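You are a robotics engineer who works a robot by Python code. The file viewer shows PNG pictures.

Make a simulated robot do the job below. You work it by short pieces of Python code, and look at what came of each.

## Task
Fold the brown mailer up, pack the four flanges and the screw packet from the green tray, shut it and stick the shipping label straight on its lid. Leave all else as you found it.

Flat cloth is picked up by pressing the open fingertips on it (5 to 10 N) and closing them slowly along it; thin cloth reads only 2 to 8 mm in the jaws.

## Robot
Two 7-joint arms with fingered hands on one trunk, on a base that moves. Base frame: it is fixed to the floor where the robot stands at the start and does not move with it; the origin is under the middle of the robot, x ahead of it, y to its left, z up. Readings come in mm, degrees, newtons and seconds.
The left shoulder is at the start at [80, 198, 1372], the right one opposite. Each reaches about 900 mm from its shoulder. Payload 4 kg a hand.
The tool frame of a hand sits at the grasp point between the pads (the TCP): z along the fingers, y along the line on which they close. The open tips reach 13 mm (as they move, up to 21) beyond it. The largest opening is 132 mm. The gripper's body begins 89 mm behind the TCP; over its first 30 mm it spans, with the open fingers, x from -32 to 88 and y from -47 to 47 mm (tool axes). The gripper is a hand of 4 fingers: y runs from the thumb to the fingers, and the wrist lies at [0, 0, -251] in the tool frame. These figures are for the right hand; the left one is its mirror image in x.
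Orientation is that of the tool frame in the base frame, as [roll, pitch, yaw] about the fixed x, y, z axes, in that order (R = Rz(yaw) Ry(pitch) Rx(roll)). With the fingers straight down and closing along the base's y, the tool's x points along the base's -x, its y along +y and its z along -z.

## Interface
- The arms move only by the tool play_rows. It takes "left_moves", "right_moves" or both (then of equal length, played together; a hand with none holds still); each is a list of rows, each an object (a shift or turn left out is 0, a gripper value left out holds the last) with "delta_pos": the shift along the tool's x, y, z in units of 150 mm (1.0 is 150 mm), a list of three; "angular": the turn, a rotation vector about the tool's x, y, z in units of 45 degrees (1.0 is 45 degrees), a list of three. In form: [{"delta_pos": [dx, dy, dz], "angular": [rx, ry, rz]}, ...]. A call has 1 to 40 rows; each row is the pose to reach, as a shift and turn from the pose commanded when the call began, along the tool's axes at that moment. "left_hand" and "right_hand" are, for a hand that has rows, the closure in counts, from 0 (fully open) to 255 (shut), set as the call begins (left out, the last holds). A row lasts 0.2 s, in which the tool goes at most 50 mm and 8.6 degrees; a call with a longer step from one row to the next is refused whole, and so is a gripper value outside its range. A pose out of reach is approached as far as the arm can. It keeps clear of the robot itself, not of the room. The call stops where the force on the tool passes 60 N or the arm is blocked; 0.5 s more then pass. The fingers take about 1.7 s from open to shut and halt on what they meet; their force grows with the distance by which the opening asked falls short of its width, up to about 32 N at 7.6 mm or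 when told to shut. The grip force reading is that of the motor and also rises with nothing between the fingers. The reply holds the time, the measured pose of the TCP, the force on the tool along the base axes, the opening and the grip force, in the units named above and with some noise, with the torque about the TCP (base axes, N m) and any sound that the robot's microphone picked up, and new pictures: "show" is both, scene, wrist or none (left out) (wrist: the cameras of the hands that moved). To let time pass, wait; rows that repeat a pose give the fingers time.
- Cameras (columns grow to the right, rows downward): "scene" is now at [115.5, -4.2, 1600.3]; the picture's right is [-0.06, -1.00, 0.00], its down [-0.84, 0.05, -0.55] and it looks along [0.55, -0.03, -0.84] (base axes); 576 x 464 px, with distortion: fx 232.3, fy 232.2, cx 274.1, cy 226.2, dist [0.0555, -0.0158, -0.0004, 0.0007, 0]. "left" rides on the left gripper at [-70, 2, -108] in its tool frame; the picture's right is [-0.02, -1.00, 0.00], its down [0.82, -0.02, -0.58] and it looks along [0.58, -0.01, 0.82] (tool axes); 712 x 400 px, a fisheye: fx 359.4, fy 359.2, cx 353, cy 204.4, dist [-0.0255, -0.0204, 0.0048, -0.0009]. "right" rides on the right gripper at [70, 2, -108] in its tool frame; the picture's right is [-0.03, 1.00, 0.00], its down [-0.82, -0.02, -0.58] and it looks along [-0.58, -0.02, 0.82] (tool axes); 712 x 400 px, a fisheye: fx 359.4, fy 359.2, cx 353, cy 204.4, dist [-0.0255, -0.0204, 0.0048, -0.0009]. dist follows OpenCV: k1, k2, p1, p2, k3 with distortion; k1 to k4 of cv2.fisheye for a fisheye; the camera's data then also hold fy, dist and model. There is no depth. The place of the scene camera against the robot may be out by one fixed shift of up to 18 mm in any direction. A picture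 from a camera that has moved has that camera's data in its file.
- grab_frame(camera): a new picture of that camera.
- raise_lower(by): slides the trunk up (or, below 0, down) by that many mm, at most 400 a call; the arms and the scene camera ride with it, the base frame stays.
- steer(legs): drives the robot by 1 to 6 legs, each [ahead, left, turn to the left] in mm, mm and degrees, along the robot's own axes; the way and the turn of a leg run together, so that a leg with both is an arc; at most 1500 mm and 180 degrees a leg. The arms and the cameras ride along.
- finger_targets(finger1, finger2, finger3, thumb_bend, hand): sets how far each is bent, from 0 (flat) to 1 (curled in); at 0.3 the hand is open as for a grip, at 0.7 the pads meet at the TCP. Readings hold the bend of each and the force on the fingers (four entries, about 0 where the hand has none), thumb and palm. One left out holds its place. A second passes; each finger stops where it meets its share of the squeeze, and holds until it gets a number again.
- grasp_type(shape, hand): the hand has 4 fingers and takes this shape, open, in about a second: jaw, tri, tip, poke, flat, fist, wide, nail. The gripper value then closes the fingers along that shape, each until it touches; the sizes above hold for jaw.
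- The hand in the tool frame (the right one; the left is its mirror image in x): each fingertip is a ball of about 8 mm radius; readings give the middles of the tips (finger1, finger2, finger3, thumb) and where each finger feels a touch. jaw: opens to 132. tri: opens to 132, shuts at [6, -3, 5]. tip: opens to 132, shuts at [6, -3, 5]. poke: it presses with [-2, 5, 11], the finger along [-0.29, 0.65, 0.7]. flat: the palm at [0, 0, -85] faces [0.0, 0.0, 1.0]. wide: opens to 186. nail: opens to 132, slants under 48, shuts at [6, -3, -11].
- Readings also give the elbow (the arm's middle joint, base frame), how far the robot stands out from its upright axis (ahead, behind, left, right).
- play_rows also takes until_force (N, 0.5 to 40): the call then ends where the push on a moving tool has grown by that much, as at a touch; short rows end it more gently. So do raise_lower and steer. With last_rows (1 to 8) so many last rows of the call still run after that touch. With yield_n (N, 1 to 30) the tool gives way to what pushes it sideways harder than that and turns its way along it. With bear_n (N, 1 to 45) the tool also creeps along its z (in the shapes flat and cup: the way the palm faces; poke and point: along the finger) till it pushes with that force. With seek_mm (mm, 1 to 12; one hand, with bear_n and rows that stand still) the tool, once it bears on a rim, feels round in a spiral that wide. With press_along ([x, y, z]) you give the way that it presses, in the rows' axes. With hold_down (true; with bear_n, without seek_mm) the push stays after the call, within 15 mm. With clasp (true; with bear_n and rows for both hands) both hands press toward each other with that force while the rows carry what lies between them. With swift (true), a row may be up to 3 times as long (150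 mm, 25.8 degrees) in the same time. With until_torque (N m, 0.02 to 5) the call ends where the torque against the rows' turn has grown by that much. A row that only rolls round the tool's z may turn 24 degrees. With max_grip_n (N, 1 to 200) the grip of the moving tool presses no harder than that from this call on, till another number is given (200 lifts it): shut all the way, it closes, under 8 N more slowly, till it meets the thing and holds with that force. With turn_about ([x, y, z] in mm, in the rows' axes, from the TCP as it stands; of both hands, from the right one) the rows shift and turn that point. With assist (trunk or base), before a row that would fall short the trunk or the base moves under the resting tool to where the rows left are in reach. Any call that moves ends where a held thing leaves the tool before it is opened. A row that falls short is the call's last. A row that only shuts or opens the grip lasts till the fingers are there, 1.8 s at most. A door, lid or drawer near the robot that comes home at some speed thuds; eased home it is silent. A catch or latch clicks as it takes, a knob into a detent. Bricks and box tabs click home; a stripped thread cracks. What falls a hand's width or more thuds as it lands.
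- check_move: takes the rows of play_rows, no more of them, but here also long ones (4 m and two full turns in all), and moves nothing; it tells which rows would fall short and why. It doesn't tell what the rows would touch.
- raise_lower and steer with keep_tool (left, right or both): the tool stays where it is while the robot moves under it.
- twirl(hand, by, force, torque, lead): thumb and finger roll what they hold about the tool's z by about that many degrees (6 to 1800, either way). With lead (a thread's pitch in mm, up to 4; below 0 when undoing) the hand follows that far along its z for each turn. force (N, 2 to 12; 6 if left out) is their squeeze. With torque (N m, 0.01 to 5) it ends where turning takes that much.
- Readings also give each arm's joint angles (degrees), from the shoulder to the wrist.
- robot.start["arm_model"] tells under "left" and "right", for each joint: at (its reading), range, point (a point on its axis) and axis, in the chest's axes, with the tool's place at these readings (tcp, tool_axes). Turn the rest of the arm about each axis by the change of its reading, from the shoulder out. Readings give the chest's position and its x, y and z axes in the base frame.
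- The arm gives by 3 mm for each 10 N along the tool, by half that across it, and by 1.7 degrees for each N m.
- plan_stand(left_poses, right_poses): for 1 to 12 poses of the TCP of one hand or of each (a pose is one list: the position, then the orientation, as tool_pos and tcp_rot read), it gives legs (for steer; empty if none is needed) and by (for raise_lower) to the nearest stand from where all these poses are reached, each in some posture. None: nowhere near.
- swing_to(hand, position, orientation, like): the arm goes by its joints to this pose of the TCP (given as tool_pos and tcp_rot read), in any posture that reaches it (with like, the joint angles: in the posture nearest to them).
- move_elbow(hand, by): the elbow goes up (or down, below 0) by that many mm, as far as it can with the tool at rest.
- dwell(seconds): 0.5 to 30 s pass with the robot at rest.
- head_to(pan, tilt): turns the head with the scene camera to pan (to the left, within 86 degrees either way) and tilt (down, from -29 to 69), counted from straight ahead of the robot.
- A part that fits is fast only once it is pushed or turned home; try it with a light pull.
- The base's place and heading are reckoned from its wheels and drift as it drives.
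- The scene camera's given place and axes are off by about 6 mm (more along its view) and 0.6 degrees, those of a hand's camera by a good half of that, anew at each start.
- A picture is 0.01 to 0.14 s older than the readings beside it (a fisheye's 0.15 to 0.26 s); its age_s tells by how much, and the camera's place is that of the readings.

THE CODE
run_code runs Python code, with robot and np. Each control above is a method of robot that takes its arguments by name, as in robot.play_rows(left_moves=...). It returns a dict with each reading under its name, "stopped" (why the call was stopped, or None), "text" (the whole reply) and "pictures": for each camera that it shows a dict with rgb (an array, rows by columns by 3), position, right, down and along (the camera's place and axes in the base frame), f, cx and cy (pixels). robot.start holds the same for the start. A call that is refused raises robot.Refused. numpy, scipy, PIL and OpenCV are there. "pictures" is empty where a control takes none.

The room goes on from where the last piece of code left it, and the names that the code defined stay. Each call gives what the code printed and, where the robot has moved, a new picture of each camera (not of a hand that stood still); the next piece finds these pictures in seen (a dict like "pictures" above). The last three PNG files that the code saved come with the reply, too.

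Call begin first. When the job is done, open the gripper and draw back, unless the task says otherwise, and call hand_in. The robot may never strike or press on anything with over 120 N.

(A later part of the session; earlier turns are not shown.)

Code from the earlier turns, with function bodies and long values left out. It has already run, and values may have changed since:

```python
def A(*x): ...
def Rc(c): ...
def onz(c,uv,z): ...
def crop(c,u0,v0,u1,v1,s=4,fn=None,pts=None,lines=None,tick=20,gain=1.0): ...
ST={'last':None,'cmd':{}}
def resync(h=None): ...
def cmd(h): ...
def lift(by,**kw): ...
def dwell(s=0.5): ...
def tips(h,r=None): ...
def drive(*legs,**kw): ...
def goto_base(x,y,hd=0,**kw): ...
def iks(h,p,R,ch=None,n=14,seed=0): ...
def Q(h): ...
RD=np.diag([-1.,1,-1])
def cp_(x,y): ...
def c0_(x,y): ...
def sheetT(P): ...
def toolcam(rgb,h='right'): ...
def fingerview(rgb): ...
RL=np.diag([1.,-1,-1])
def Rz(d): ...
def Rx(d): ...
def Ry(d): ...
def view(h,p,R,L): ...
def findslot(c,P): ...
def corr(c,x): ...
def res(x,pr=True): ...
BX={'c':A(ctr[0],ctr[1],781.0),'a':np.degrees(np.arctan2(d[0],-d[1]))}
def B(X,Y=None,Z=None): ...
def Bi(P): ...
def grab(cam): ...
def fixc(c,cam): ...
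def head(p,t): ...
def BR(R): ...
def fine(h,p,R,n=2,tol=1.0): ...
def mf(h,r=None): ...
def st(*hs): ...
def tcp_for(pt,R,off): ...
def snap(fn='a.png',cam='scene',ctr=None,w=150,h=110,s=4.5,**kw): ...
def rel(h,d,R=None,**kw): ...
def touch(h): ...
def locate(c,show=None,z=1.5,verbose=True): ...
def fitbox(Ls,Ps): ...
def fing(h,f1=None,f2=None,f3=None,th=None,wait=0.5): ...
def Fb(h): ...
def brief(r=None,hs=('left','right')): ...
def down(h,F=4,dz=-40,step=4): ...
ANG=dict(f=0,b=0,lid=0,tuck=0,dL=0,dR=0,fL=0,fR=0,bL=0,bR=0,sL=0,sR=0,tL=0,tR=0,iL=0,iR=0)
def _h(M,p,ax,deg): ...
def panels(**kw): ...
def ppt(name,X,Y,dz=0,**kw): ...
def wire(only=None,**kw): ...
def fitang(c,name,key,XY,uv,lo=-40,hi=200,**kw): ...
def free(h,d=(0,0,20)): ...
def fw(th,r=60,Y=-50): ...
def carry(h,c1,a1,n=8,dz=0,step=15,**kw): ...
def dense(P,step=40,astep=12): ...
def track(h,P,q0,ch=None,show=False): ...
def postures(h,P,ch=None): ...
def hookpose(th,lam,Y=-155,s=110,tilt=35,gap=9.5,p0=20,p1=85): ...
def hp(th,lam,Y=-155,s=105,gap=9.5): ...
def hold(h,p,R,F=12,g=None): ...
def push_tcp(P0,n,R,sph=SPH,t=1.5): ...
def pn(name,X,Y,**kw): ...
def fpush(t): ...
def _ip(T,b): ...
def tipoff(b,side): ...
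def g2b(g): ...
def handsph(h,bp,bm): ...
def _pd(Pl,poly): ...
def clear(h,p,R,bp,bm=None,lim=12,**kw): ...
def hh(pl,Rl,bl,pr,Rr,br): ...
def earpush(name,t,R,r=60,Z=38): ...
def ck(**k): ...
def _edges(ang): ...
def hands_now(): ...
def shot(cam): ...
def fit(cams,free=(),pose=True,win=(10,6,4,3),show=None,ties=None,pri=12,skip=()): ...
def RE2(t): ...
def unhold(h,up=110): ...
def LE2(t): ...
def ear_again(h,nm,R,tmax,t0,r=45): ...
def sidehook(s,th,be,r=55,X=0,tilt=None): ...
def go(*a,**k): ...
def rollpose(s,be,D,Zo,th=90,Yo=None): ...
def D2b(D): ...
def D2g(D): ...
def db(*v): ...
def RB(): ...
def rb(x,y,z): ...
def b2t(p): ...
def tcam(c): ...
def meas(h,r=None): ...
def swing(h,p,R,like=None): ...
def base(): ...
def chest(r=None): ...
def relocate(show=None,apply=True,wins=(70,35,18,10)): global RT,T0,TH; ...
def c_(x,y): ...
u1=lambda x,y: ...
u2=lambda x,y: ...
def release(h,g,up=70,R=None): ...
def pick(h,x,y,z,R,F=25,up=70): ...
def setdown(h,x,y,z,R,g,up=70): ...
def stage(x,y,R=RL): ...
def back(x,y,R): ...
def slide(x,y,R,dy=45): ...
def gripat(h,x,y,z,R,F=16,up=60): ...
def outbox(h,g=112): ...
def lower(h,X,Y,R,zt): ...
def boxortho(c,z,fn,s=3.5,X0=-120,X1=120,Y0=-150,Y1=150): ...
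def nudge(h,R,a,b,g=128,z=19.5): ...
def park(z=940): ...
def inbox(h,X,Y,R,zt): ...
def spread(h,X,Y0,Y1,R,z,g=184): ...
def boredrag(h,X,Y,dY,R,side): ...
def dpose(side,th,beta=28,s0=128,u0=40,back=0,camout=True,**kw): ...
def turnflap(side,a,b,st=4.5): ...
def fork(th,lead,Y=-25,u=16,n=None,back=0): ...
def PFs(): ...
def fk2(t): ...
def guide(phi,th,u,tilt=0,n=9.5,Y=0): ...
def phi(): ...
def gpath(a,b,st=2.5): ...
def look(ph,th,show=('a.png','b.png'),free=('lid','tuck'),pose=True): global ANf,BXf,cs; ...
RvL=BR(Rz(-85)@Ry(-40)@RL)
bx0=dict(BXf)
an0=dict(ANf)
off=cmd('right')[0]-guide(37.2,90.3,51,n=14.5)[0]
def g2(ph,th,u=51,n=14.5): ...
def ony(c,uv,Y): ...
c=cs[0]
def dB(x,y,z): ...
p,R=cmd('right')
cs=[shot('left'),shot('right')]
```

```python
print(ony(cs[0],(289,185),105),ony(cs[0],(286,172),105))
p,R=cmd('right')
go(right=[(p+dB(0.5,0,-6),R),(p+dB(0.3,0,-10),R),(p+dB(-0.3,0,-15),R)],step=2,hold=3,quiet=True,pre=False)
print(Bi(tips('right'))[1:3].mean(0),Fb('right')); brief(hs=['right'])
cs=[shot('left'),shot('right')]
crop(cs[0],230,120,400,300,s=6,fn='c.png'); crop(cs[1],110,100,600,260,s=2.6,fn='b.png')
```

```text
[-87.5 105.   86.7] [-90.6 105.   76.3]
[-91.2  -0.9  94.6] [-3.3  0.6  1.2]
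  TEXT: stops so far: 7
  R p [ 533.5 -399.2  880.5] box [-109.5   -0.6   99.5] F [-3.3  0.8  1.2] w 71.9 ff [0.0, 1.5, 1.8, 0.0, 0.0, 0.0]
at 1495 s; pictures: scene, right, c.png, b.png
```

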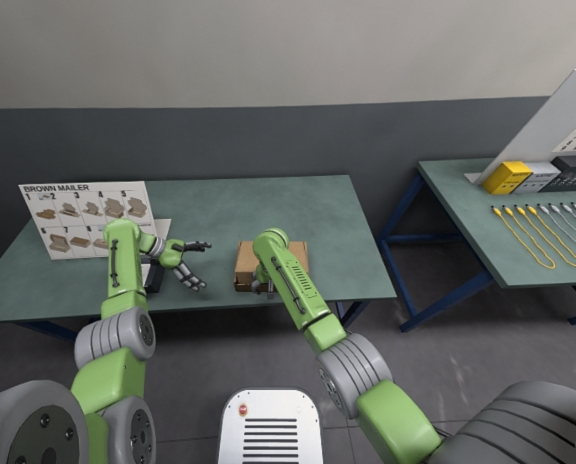

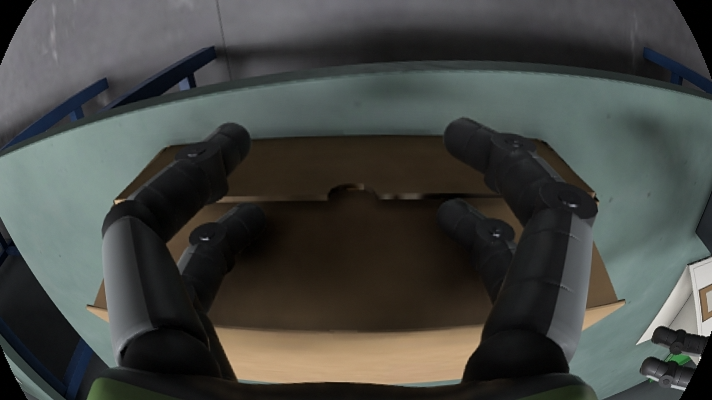

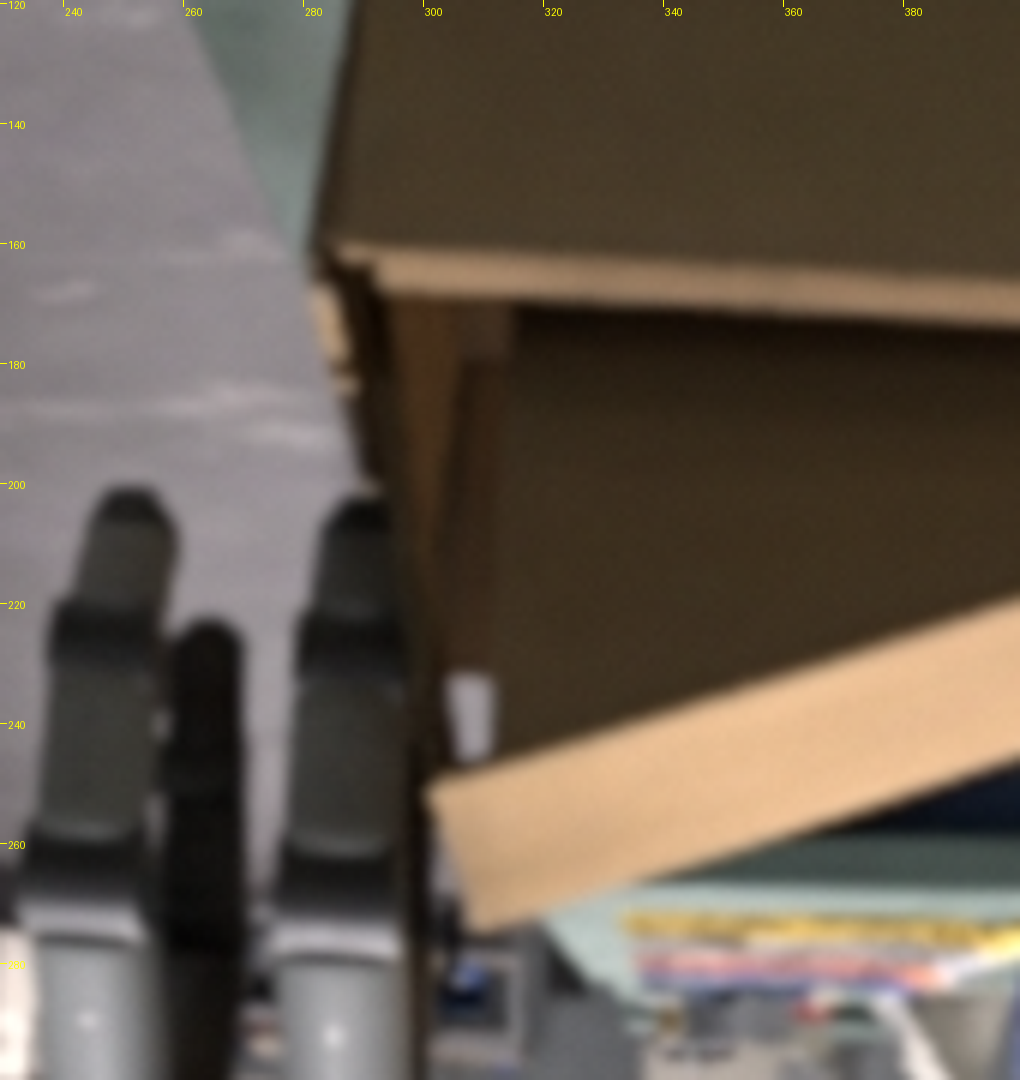

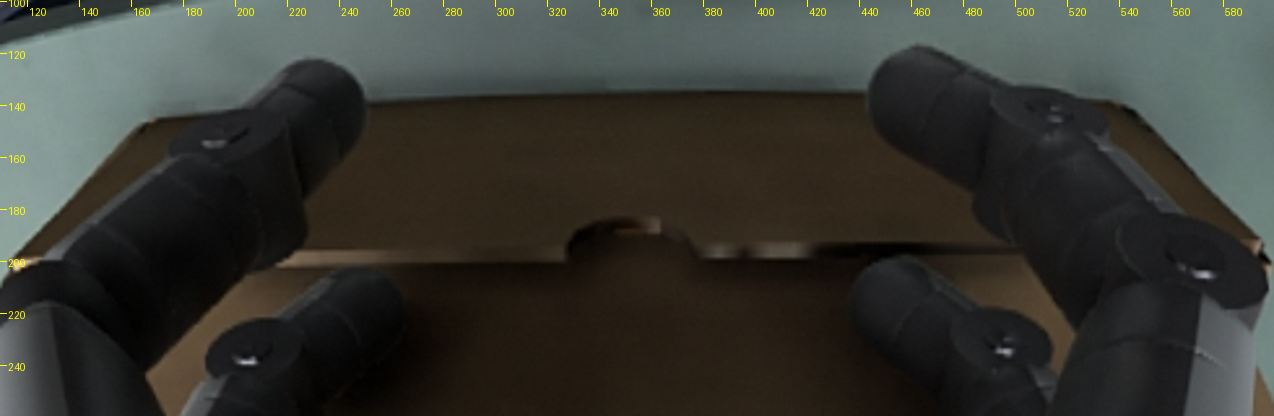

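```python
p,R=cmd('right'); go(right=(p+dB(-0.8,0,-4.5),R),step=2,hold=1,quiet=True,pre=False); print(Bi(tips('right'))[1:3].mean(0),Fb('right'))
ANG['b']=90; ANG['lid']=180-20-90; ANG['tuck']=101; ANG['f']=87.5
Rp=BR(Rz(-90)@Ry(-22)@RL)
pl=B(-25,62,160)
print(hh(pl,Rp,(0.69,0.69),*meas('right'),(0.48,0.48)),hh(B(-25,62,100),Rp,(0.69,0.69),*meas('right'),(0.48,0.48)),clear('left',pl,Rp,0.69,lim=40))
go(left=[(B(-35,220,175),Rp),(B(-25,120,175),Rp),(pl,Rp)],lg=245,step=15,astep=5,quiet=True,hold=2)
r=go(left=(B(-25,62,130),Rp),step=2,until_force=1.5,quiet=True,pre=False); print(Bi(meas('left')[0]),Fb('left'),bool(r['stopped']),Fb('right'),clear('left',*meas('left'),0.69,lim=40))
```

```text
[-91.2  -0.3  89.3] [-2.8  1.7  0.4]
(19, 'f+m', 'palm') (18, 'f+m', 'f+m') {'lid': (14, 'f+tip'), 'tuck': (28, 'f+d')}
[-22.6  58.7 142.1] [0.4 0.1 1.4] True [-2.4  0.6  0.7] {'lid': (-2, 'f+tip'), 'tuck': (21, 'f+m'), 'dL': (36, 'f+m')}
at 1502 s; pictures: scene, right, left
```

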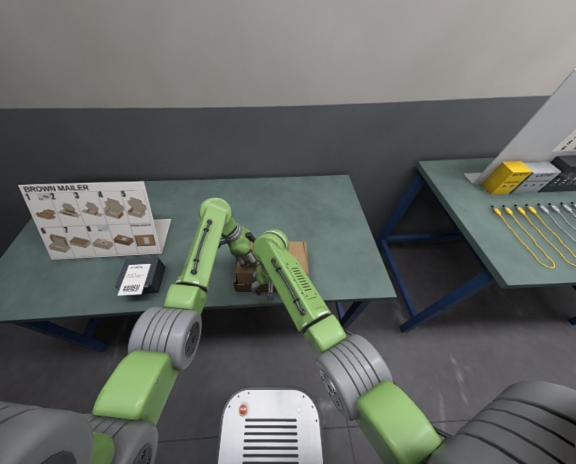

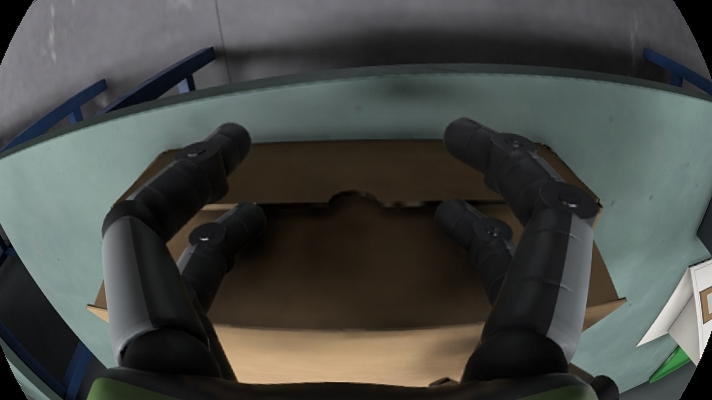

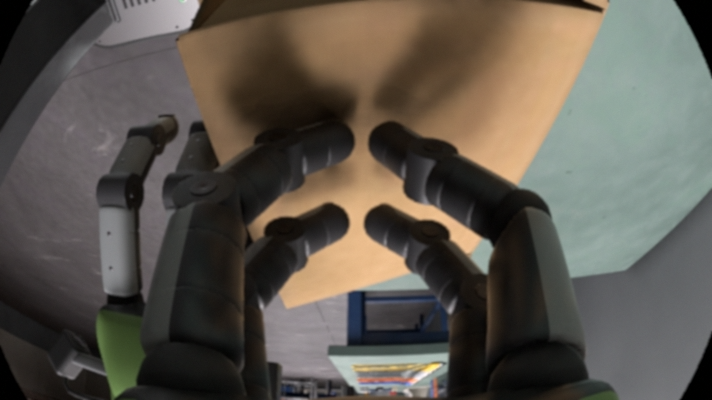

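```python
p,R=cmd('left'); go(left=(p+dB(0,0,-4),R),step=2,quiet=True,pre=False)
p,R=cmd('right'); go(right=[(p+dB(-8,0,0),R),(p+dB(-20,0,3),R)],step=3,quiet=True,pre=False,hold=1); print(Fb('left'),Fb('right'))
go(right=[(B(-130,-120,110),R),(B(-110,-200,120),BR(Rz(60)@Ry(-30)@RD))],step=15,astep=5,quiet=True,rg=0)
for z in (125,112,102):
    r=go(left=(B(-24,59,z),Rp),step=2.5,until_force=7,hold=0,quiet=True,pre=False); brief(r,['left']); 
    if r['stopped']: break
cs=[shot('right'),shot('scene')]; crop(cs[0],100,20,620,380,s=2.2,fn='b.png')
```

```text
[ 1.8 -0.2  2. ] [ 0.  -0.5 -0.6]
  TEXT: stops so far: 7
  L p [ 621.4 -345.6  905.9] box [-24.8  58.  124.9] F [ 0.8 -0.4  1.4] w 5.6 ff [1.4, 0.0, 0.0, 0.0, 0.0, 0.0]
  TEXT: stops so far: 7
  L p [ 621.2 -344.4  893.6] box [-25.1  59.1 112.6] F [-0.6  0.4  1.5] w 5.1 ff [1.5, 0.1, 0.0, 0.1, 0.1, 0.0]
  TEXT: stops so far: 7
  L p [ 621.  -346.   884.4] box [-25.2  57.5 103.4] F [-0.7  0.6  1.2] w 5.8 ff [1.5, 0.0, 0.0, 0.1, 0.1, 0.0]
at 1515 s; pictures: scene, right, left, b.png
```

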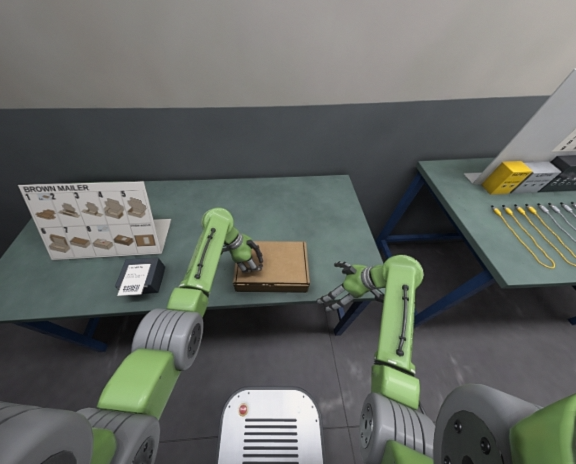

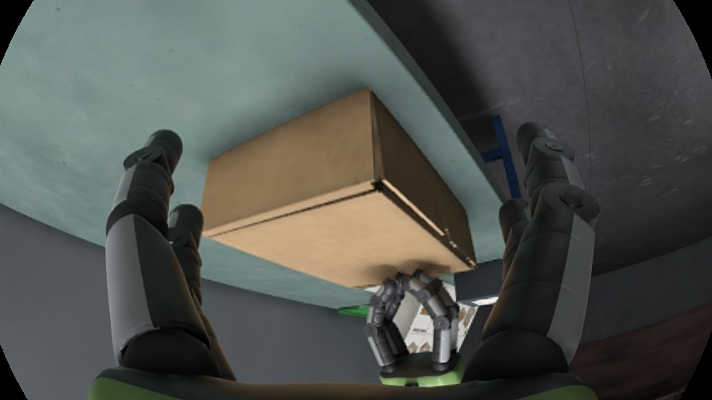

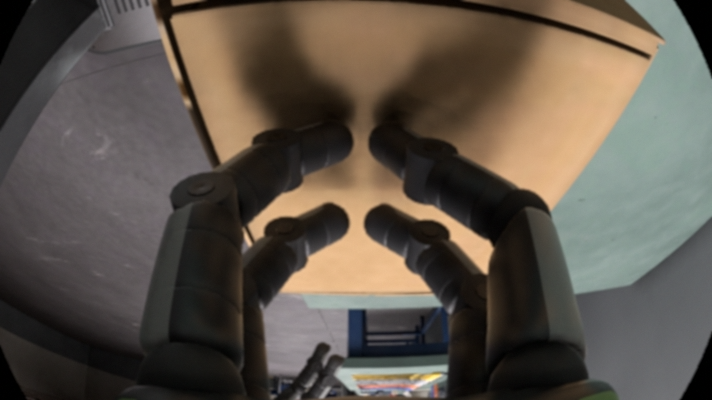

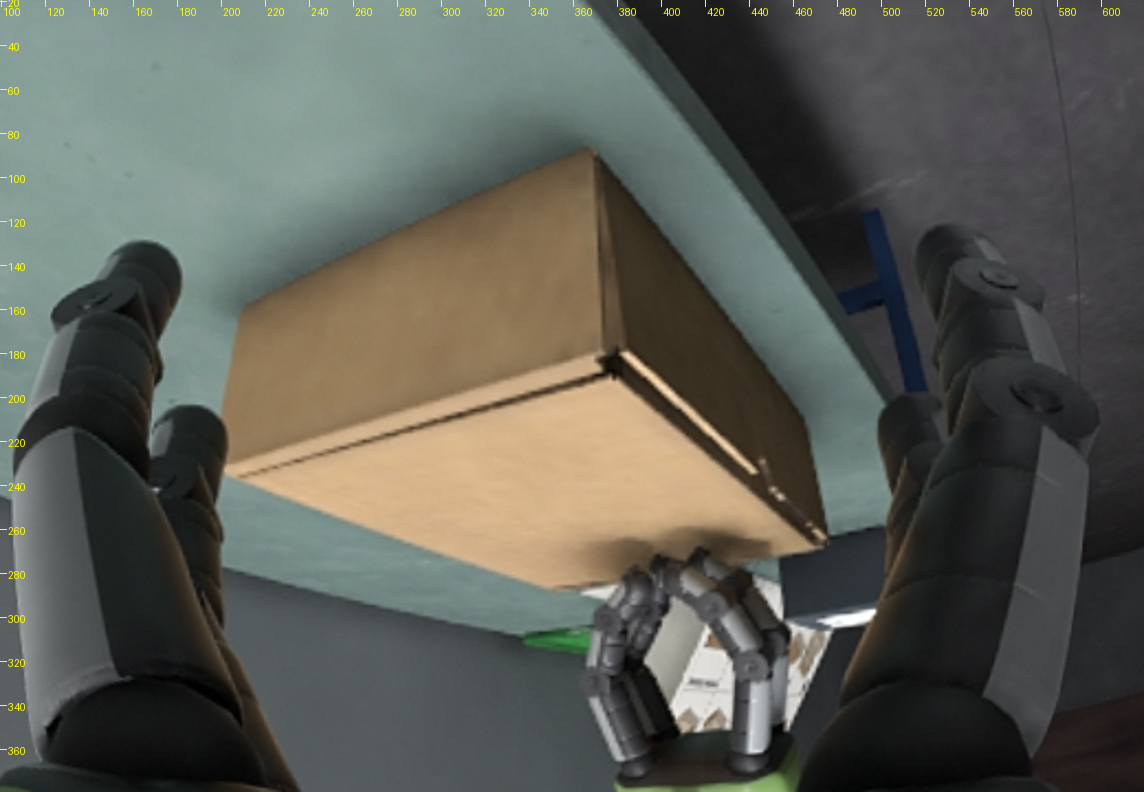

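```python
r=go(left=(B(-24,59,90),Rp),step=1,until_force=6,quiet=True,pre=False); brief(r,['left']); print(r['text'][-400:]); print(Bi(tips('left')))
cs=[shot('right'),shot('scene')]; crop(cs[0],180,60,500,320,s=3.4,fn='b.png')
```

```text
TEXT: stops so far: 7 | stopped in row 8 (left hand): the force on the tool changed by as much as was asked
  L p [ 622.8 -344.8  880.7] box [-23.5  58.8  99.7] F [-0.9 -1.2  2.4] w 4.3 ff [0.0, 0.0, 0.0, 0.0, 3.0, 0.1]
g: [215.8, -356.5, 7.6]
stands out: [602.0, 275.0, 275.0, 372.0]
chest position: [220.3, -356.9, 1391.4]
chest axes: [[0.9915, 0.1299, -0.0016], [-0.1299, 0.9915, 0.0006], [0.0016, -0.0003, 1.0]]
head pan, tilt: [0.0, 51.9]
stops so far: 7
stopped in row 8 (left hand): the force on the tool changed by as much as was asked; the commanded pose now lies on the row's line, as far along as the tool got
[[-35.1  73.5  87.9]
 [-33.8  41.1 102.3]
 [-12.3  40.6 101.7]
 [-14.2  74.4  88.4]]
at 1517 s; pictures: scene, left, b.png
```

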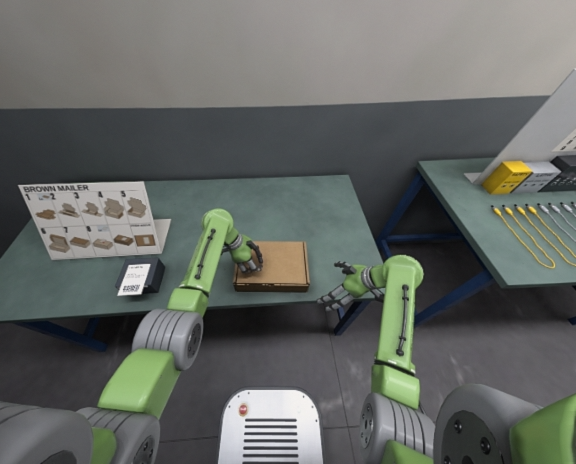

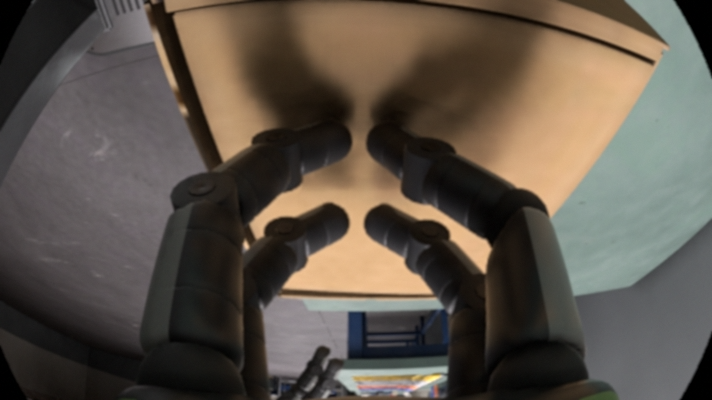

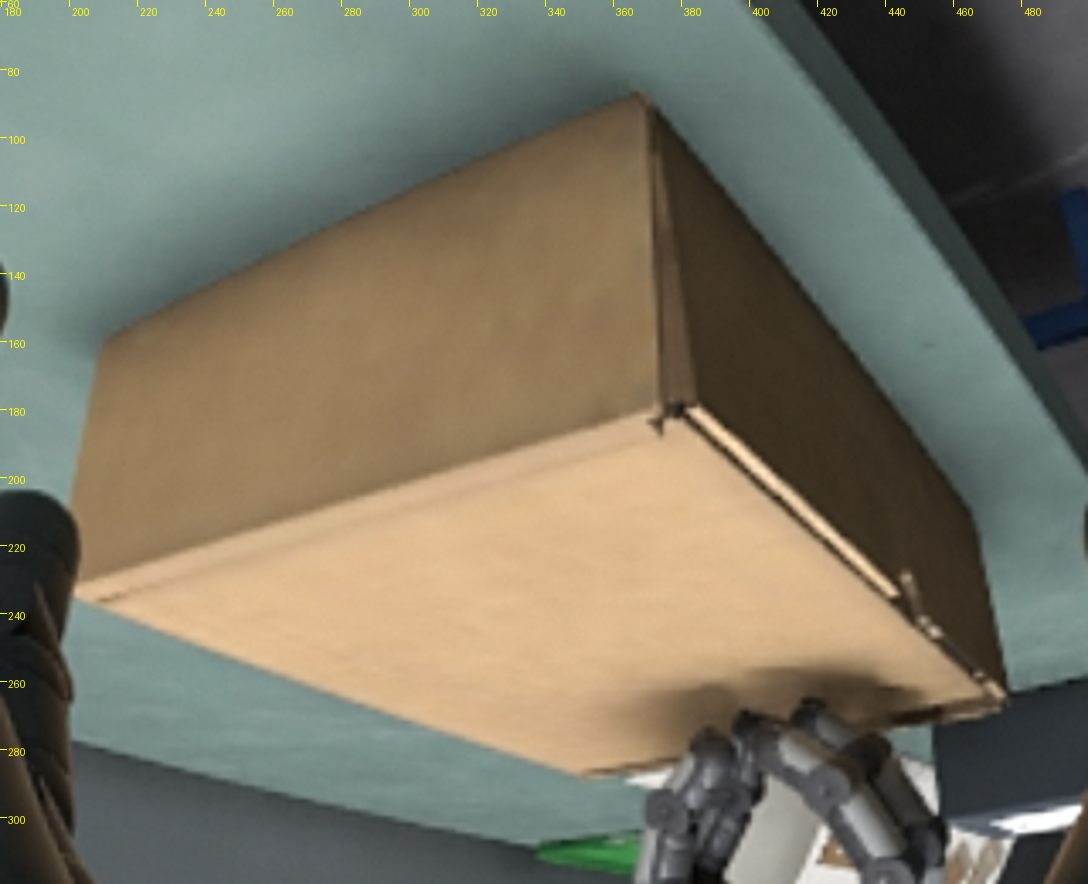

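```python
resync('left'); p,R=cmd('left')
for dz in (2,5,12):
    r=go(left=(p+dB(0,0,dz),R),step=1.5,hold=2,quiet=True,pre=False); print(dz,Bi(meas('left')[0]),Fb('left'))
go(left=[(p+dB(0,10,45),R),(B(-20,235,130),RvL)],step=15,astep=5,quiet=True,lg=0)
r=dwell(3); brief()
bx0=dict(BX); ANG.update(lid=90,b=90,tuck=90); an0=dict(ANG)
cs=[shot('left'),shot('right'),shot('scene')]
fit(cs,free=('f','b','lid'),show=['a.png'])
crop(cs[0],200,30,540,280,s=3.4,fn='c.png'); crop(cs[1],180,60,500,320,s=3.4,fn='b.png')
```

```text
2 [-26.1  59.2 100.5] [-0.2 -0.2 -0.1]
5 [-23.9  59.7 104. ] [-0.2 -0.2 -0.4]
12 [-24.2  57.1 112.5] [ 0.1 -0.   0.1]
  TEXT: stops so far: 7
  L p [ 635.7 -167.3  911.2] box [-20.8 236.8 130.2] F [0.  0.1 0.1] w 130.8 ff [0.1, 0.0, 0.0, 0.0, 0.0, 0.0]
  R p [ 519.3 -601.2  904.4] box [-112.1 -203.1  123.4] F [-0.1 -0.  -0.3] w 131.7 ff [0.0, 0.0, 0.1, 0.1, 0.0, 0.0]
fit [ 643.7 -406.2] -3.53 {'f': np.float64(85.9), 'b': np.float64(92.7), 'lid': np.float64(88.2)} n 704 med 0.72
at 1528 s; pictures: scene, left, a.png, c.png, b.png
```

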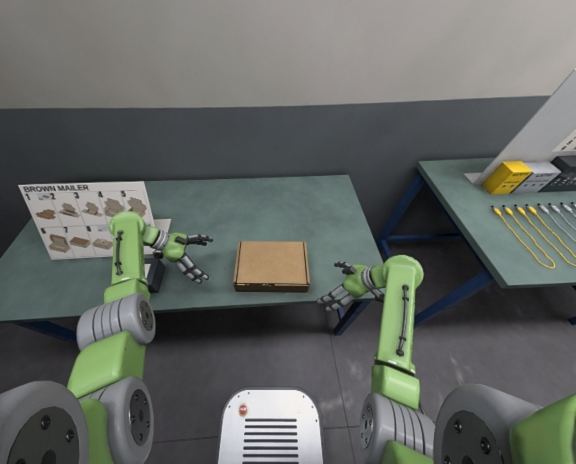

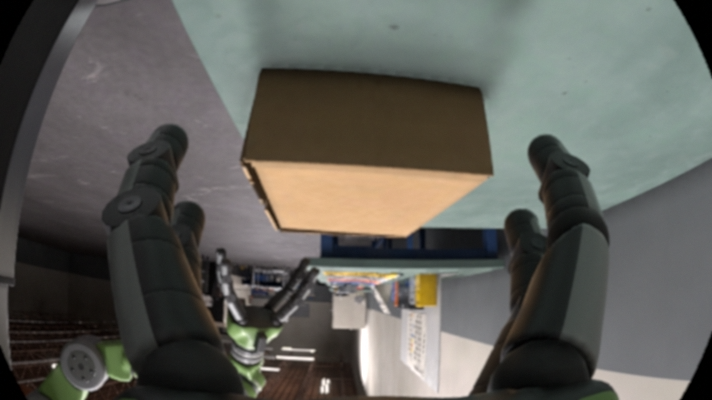

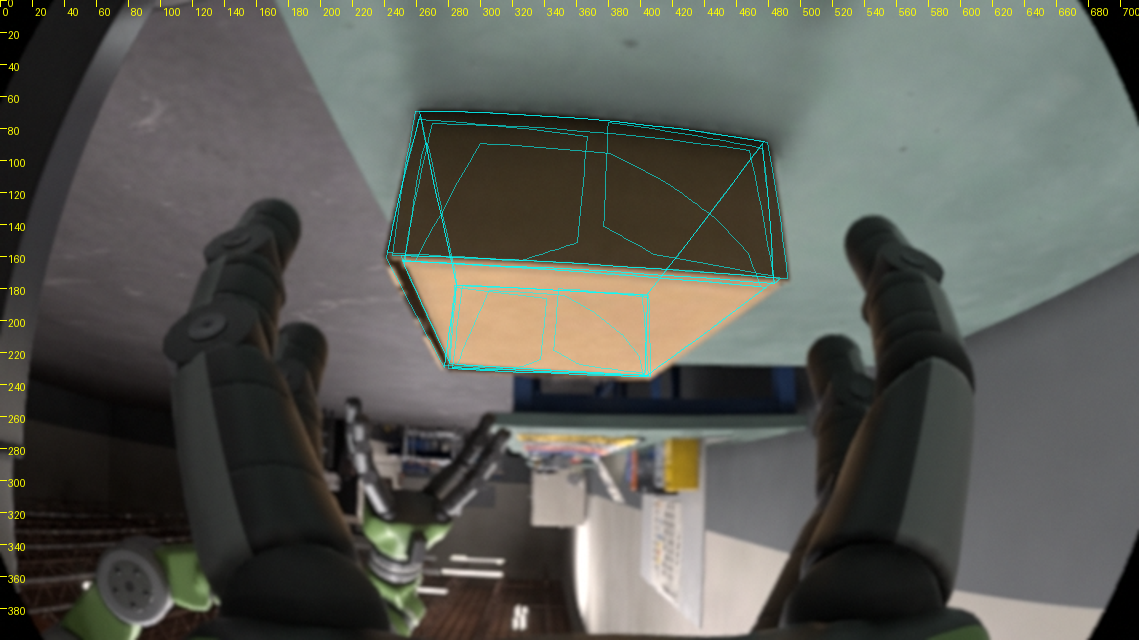

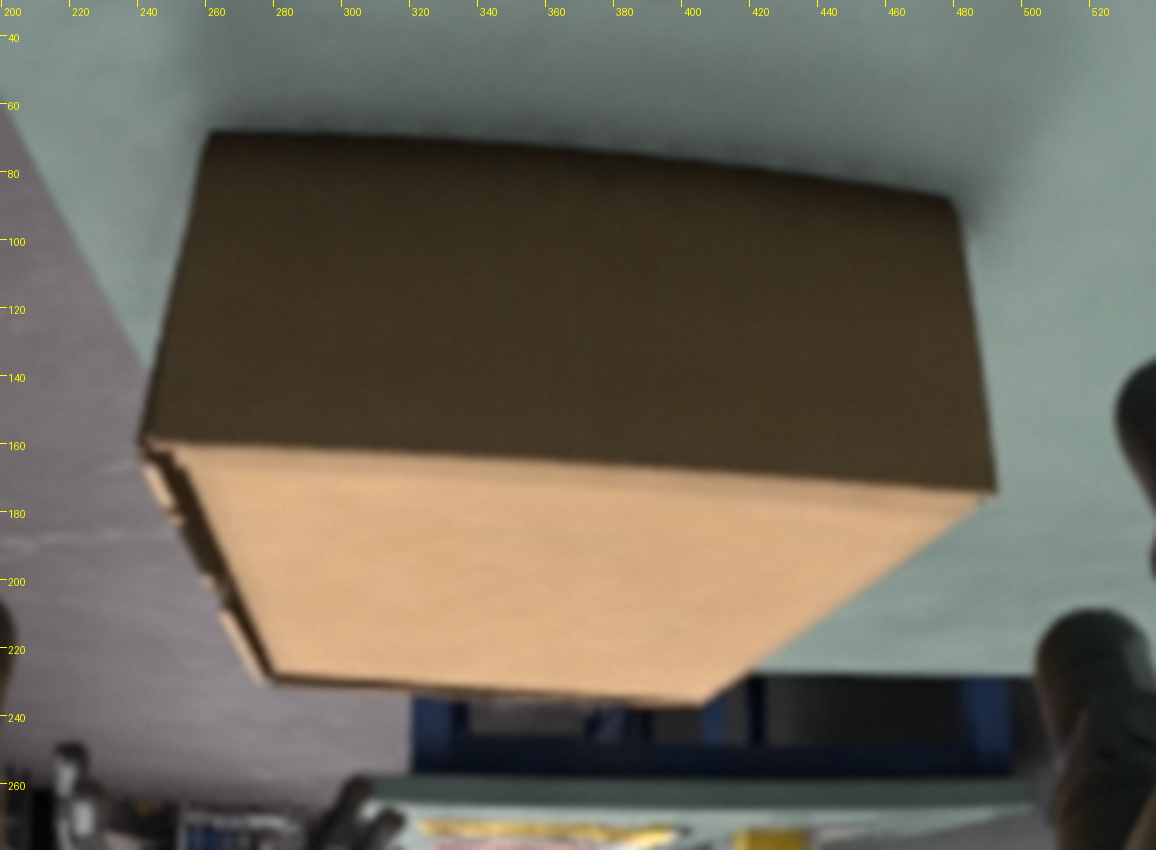

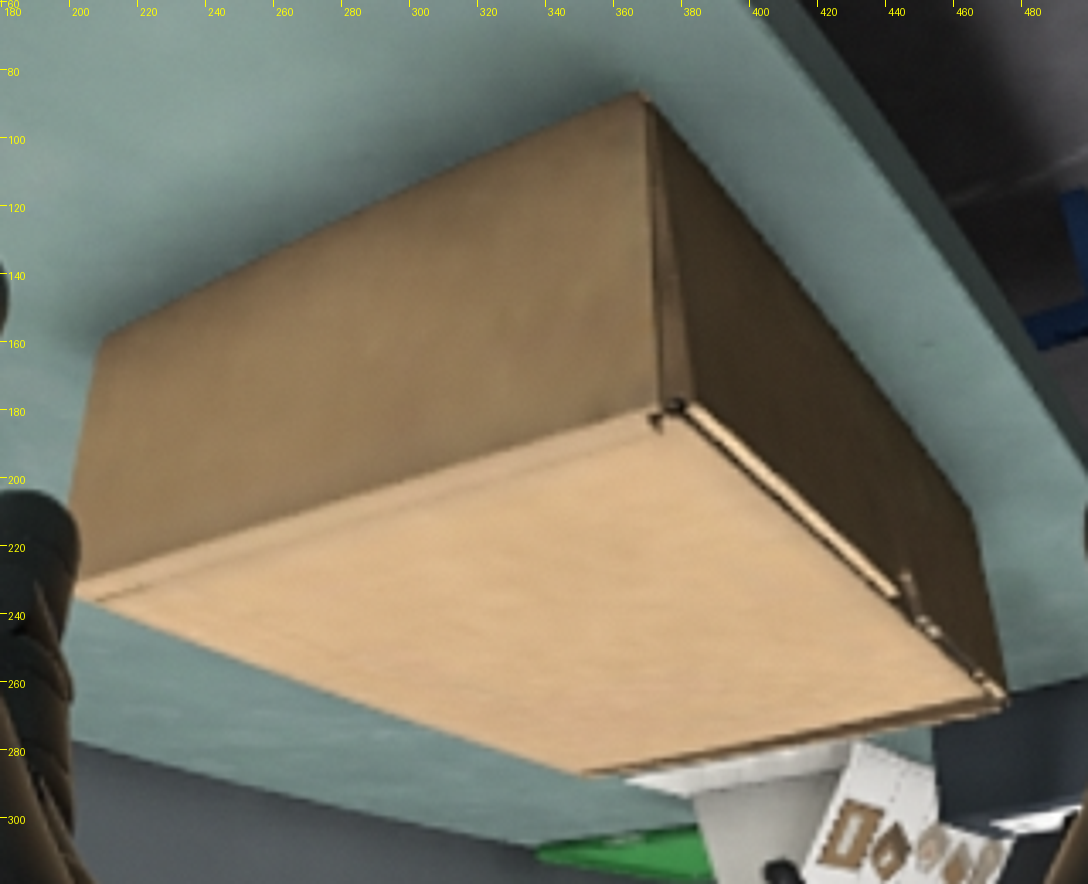

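```python
ANG.update(b=90,lid=90,tuck=90)
Rl=BR(Rx(-12)@RL); Rr=BR(RD)
pl=B(89.5+11+18,40,40); pr=B(-94-10-18-6,-15,70)
print(hh(pl,Rl,(0.5,0.5),pr,Rr,(0.5,0.5)),clear('left',pl,Rl,0.5,lim=20),clear('right',pr,Rr,0.5,lim=20))
goto_base(110,BX['c'][1]+25,-3.3); lift(-40)
fit([shot('left'),shot('right'),shot('scene')],free=('f',))
pl=B(89.5+11+18,40,40); pr=B(-94-10-18-6,-15,70)
print(ck(left=[(B(40,200,170),Rl),(B(125,40,130),Rl),(pl,Rl)],right=[(B(-125,-150,130),Rr),(B(-130,-15,120),Rr),(pr,Rr)]))
```

```text
(111, 'wrist', 'wrist') {'base': (19, 'f-tip'), 'b': (1, 'f-m'), 'lid': (2, 'f+m'), 'table': (18, 'f-tip')} {'f': (6, 'f-d'), 'lid': (16, 'f-d'), 'tuck': (16, 'f-d')}
base [ 114.  -379.9   -3. ] None
chest [256.6, -357.3, 1352.8] None
fit [ 643.3 -407.7] -3.71 {'f': np.float64(86.5)} n 633 med 0.58
['every row is in reach']
True
at 1531 s; pictures: scene, right, left
```

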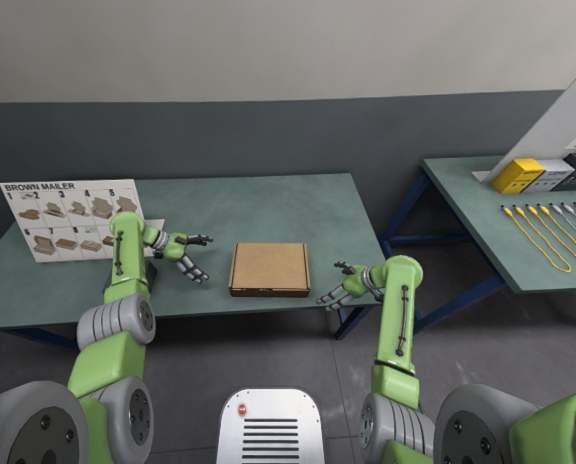

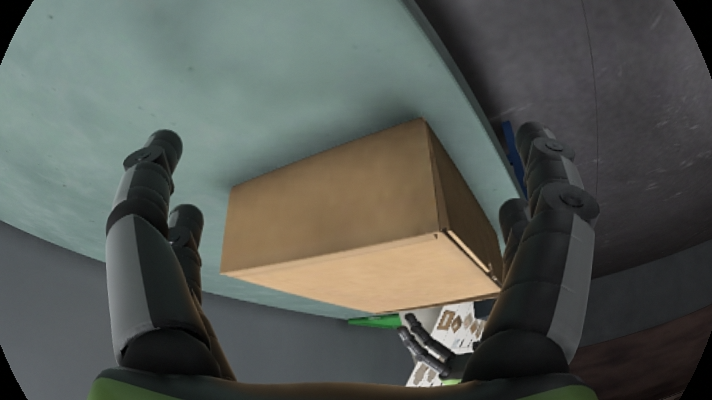

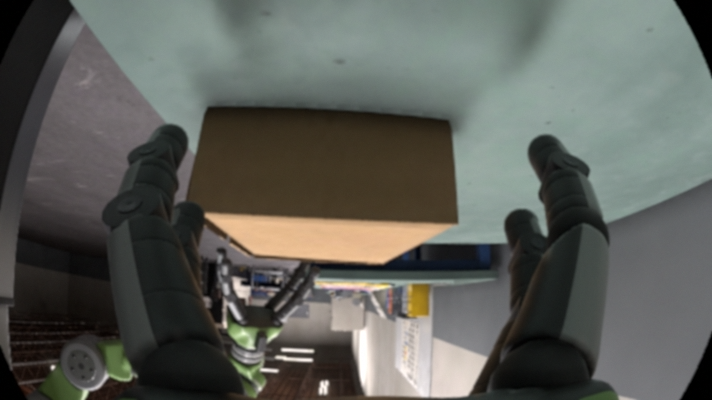

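```python
pL,RLc=cmd('left'); pR,RRc=cmd('right')
go(left=(pL+dB(0,-10,70),RLc),right=(pR+dB(0,0,55),RRc),step=15,quiet=True)
go(left=[(B(40,200,170),Rl),(B(128,40,130),Rl),(pl+dB(6,0,0),Rl)],right=[(B(-115,-150,135),Rr),(B(-125,-15,120),Rr),(pr,Rr)],lg=128,rg=128,step=15,astep=5,quiet=True,hold=2)
r=go(left=(pl+dB(-6,0,0),Rl),step=1,until_force=1.5,quiet=True,pre=False); print('L',Bi(meas('left')[0]),Fb('left'),bool(r['stopped']))
for k in range(8):
    p,R=cmd('right'); r=go(right=(p+dB(2,0,0),R),step=1,hold=2,quiet=True,pre=False)
    print('R',Bi(meas('right')[0]),Fb('right'),Fb('left'))
    if Fb('right')[0]<-8: break
cs=[shot('right')]; crop(cs[0],100,60,620,330,s=2.2,fn='b.png')
```

```text
TEXT: stops so far: 8 | stopped in row 7 (right hand): the arm was blocked (arm near the robot's body)
  L p [ 677.3 -191.8  944.5] box [ 20.  217.6 163.5] F [-0.1 -0.1  0.1] w 40.1 ff [0.0, 0.0, 0.0, 0.0, 0.0, 0.0]
  R p [ 545.1 -592.6  917.9] box [ -86.1 -190.9  136.9] F [ 0.8 -0.   0.3] w 48.9 ff [0.2, 0.0, 0.1, 0.0, 0.0, 0.1]
Traceback (most recent call last):
  File "code174", line 3, in <module>
    go(left=[(B(40,200,170),Rl),(B(128,40,130),Rl),(pl+dB(6,0,0),Rl)],right=[(B(-115,-150,135),Rr),(B(-125,-15,120),Rr),(pr,Rr)],lg=128,rg=128,step=15,astep=5,quiet=True,hold=2)
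    ~~^^^^^^^^^^^^^^^^^^^^^^^^^^^^^^^^^^^^^^^^^^^^^^^^^^^^^^^^^^^^^^^^^^^^^^^^^^^^^^^^^^^^^^^^^^^^^^^^^^^^^^^^^^^^^^^^^^^^^^^^^^^^^^^^^^^^^^^^^^^^^^^^^^^^^^^^^^^^^^^^^^^^^^^^^^^
  File "code70", line 5, in go
    if r['stopped'] and 'as much as was asked' not in r['stopped'] and 'held thing left' not in r['stopped']: raise RuntimeError(r['stopped'])
                                                                                                              ^^^^^^^^^^^^^^^^^^^^^^^^^^^^^^^^
RuntimeError: stopped in row 7 (right hand): the arm was blocked (arm near the robot's body); the commanded pose is now the measured one
at 1535 s; pictures: scene, right, left
```

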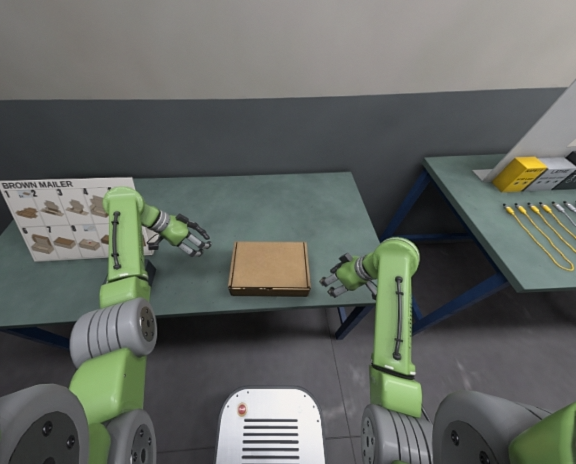

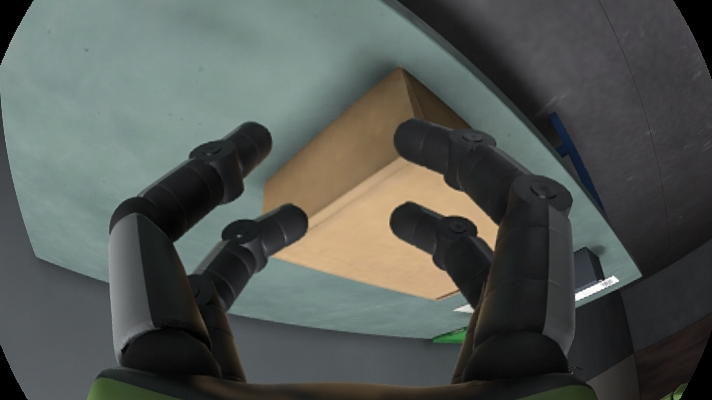

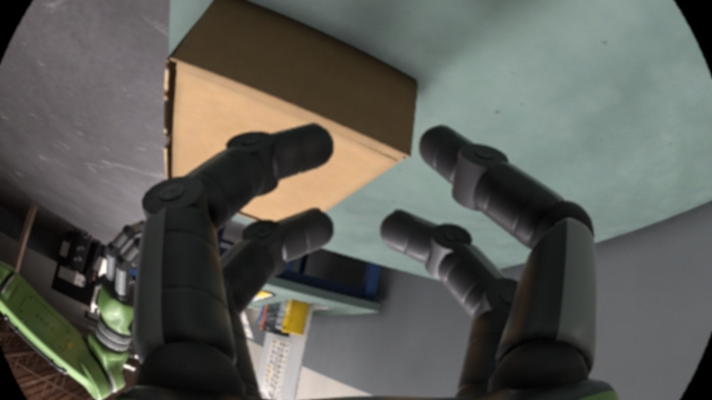

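```python
print(Q('right'),Q('left'))
drive([-45,0,0],keep_tool='both'); lift(25,keep_tool='both')
go(left=(None,None),right=(None,None),lg=128,rg=128,hold=5,quiet=True); print(ST['last']['left_grip_width'],ST['last']['right_grip_width'])
fit([shot('left'),shot('right'),shot('scene')],free=('f',))
pl=B(89.5+11+18,40,40); pr=B(-94-10-18-6,-15,70)
go(right=[(B(-70,-130,135),Rr),(B(-122,-15,120),Rr),(pr,Rr)],step=12,astep=4,quiet=True,hold=1)
go(left=[(B(40,190,165),Rl),(B(128,40,130),Rl),(pl+dB(7,0,0),Rl)],step=15,astep=5,quiet=True,hold=2)
print(Q('right'),Q('left'))
r=go(left=(pl+dB(-6,0,0),Rl),step=1,until_force=1.5,quiet=True,pre=False); print('L',Bi(meas('left')[0]),Fb('left'),bool(r['stopped']))
for k in range(8):
    p,R=cmd('right'); r=go(right=(p+dB(2,0,0),R),step=1,hold=2,quiet=True,pre=False)
    print('R',Bi(meas('right')[0]),Fb('right'),Fb('left'))
    if Fb('right')[0]<-8: break
cs=[shot('right')]; crop(cs[0],100,60,620,330,s=2.2,fn='b.png')
```

```text
[  12.6  -40.2   70.5   78.3   61.7 -121.3  -99.2] [  19.    -2.3   71.8   28.4   77.3 -125.5 -121.1]
base [  65.9 -378.    -2.9] None
chest [213.4, -363.2, 1364.1] None
65.4 64.7
fit [ 643.1 -406.9] -3.68 {'f': np.float64(86.3)} n 531 med 0.7
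PRECHECK (10 rows): ['left hand would fall short: row 8, 9, 10 (row 8: the arm is stretched; short by 21.0 mm and 0.0 degrees; the last pose is in reach with the trunk moved by -150.0 mm; with assist the robot looks for a place from which the rows are in reach)']
Traceback (most recent call last):
  File "code175", line 7, in <module>
    go(left=[(B(40,190,165),Rl),(B(128,40,130),Rl),(pl+dB(7,0,0),Rl)],step=15,astep=5,quiet=True,hold=2)
    ~~^^^^^^^^^^^^^^^^^^^^^^^^^^^^^^^^^^^^^^^^^^^^^^^^^^^^^^^^^^^^^^^^^^^^^^^^^^^^^^^^^^^^^^^^^^^^^^^^^^
  File "code70", line 4, in go
    r=_go2(*a,**k)
  File "code48", line 12, in go
    print('PRECHECK (%d rows):'%len(idx),[l for l in r['text'].split('\n') if 'fingertips' not in l]); raise RuntimeError('precheck')
                                                                                                       ^^^^^^^^^^^^^^^^^^^^^^^^^^^^^^
RuntimeError: precheck
at 1545 s; pictures: scene, right, left
```

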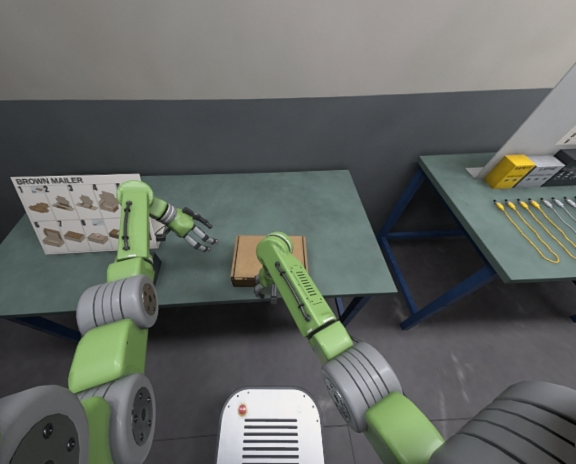

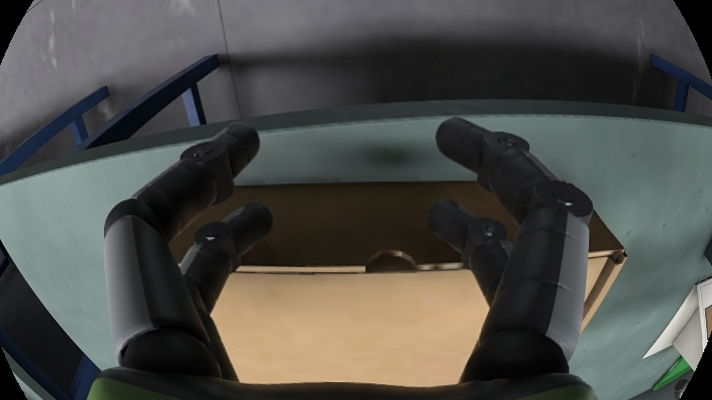

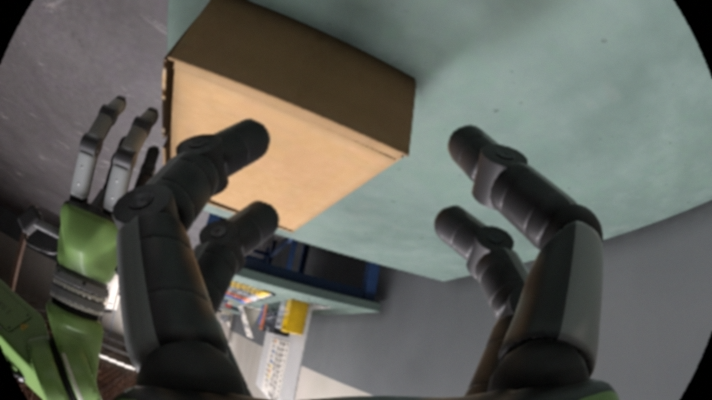

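```python
Rl=BR(RL)
print(hh(B(35,85,93),Rl,(0.5,0.5),pr,Rr,(0.5,0.5)))
go(left=[(B(35,170,150),Rl),(B(35,70,115),Rl)],step=15,astep=5,quiet=True,hold=1)
r=go(left=(B(35,70,85),Rl),step=2,until_force=3,quiet=True,pre=False); print('L',Bi(meas('left')[0]),Fb('left'),bool(r['stopped']))
go(left=(None,None),hold=5,bear_n=8,hold_down=True,pre=False)
for k in range(8):
    p,R=cmd('right'); r=go(right=(p+dB(2,0,0),R),step=1,hold=2,quiet=True,pre=False)
    print('R',Bi(meas('right')[0]),Fb('right'),Fb('left'))
    if Fb('right')[0]<-5.5: break
cs=[shot('right')]; crop(cs[0],100,100,660,370,s=2.2,fn='b.png')
```

```text
(32, 'wrist', 'wrist')
L [34.9 69.1 93.6] [ 0.3 -0.6  0.7] True
  TEXT: stops so far: 8
  L p [ 681.2 -340.   873.4] box [33.7 69.2 92.4] F [-1.4  0.5  6.7] w 65.3 ff [0.0, 3.4, 4.8, 0.0, 0.1, 0.0]
R [-127.8  -17.    71.4] [0.1 0.  0.3] [-2.   0.5  8.8]
R [-126.   -16.2   72.9] [ 0.1 -0.2  0.3] [-2.4  0.9  8.3]
R [-123.5  -17.5   72.4] [-0.   0.  -0.3] [-2.4 -0.1  8.5]
R [-122.1  -15.8   70.6] [ 0.3 -0.1  0.2] [-1.9  0.4  8.5]
R [-121.1  -17.3   73.1] [-0.2 -0.2 -0. ] [-1.8  0.3  8.6]
R [-118.3  -16.8   73.7] [-2.2  0.1 -0.2] [-1.   0.2  7.8]
R [-116.   -16.5   72.2] [-2.2 -1.2  0.1] [-1.6  0.1  7.9]
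R [-114.8  -16.2   72.1] [-2.6 -0.8  0. ] [-1.3  0.4  7.6]
at 1563 s; pictures: scene, right, left, b.png
```

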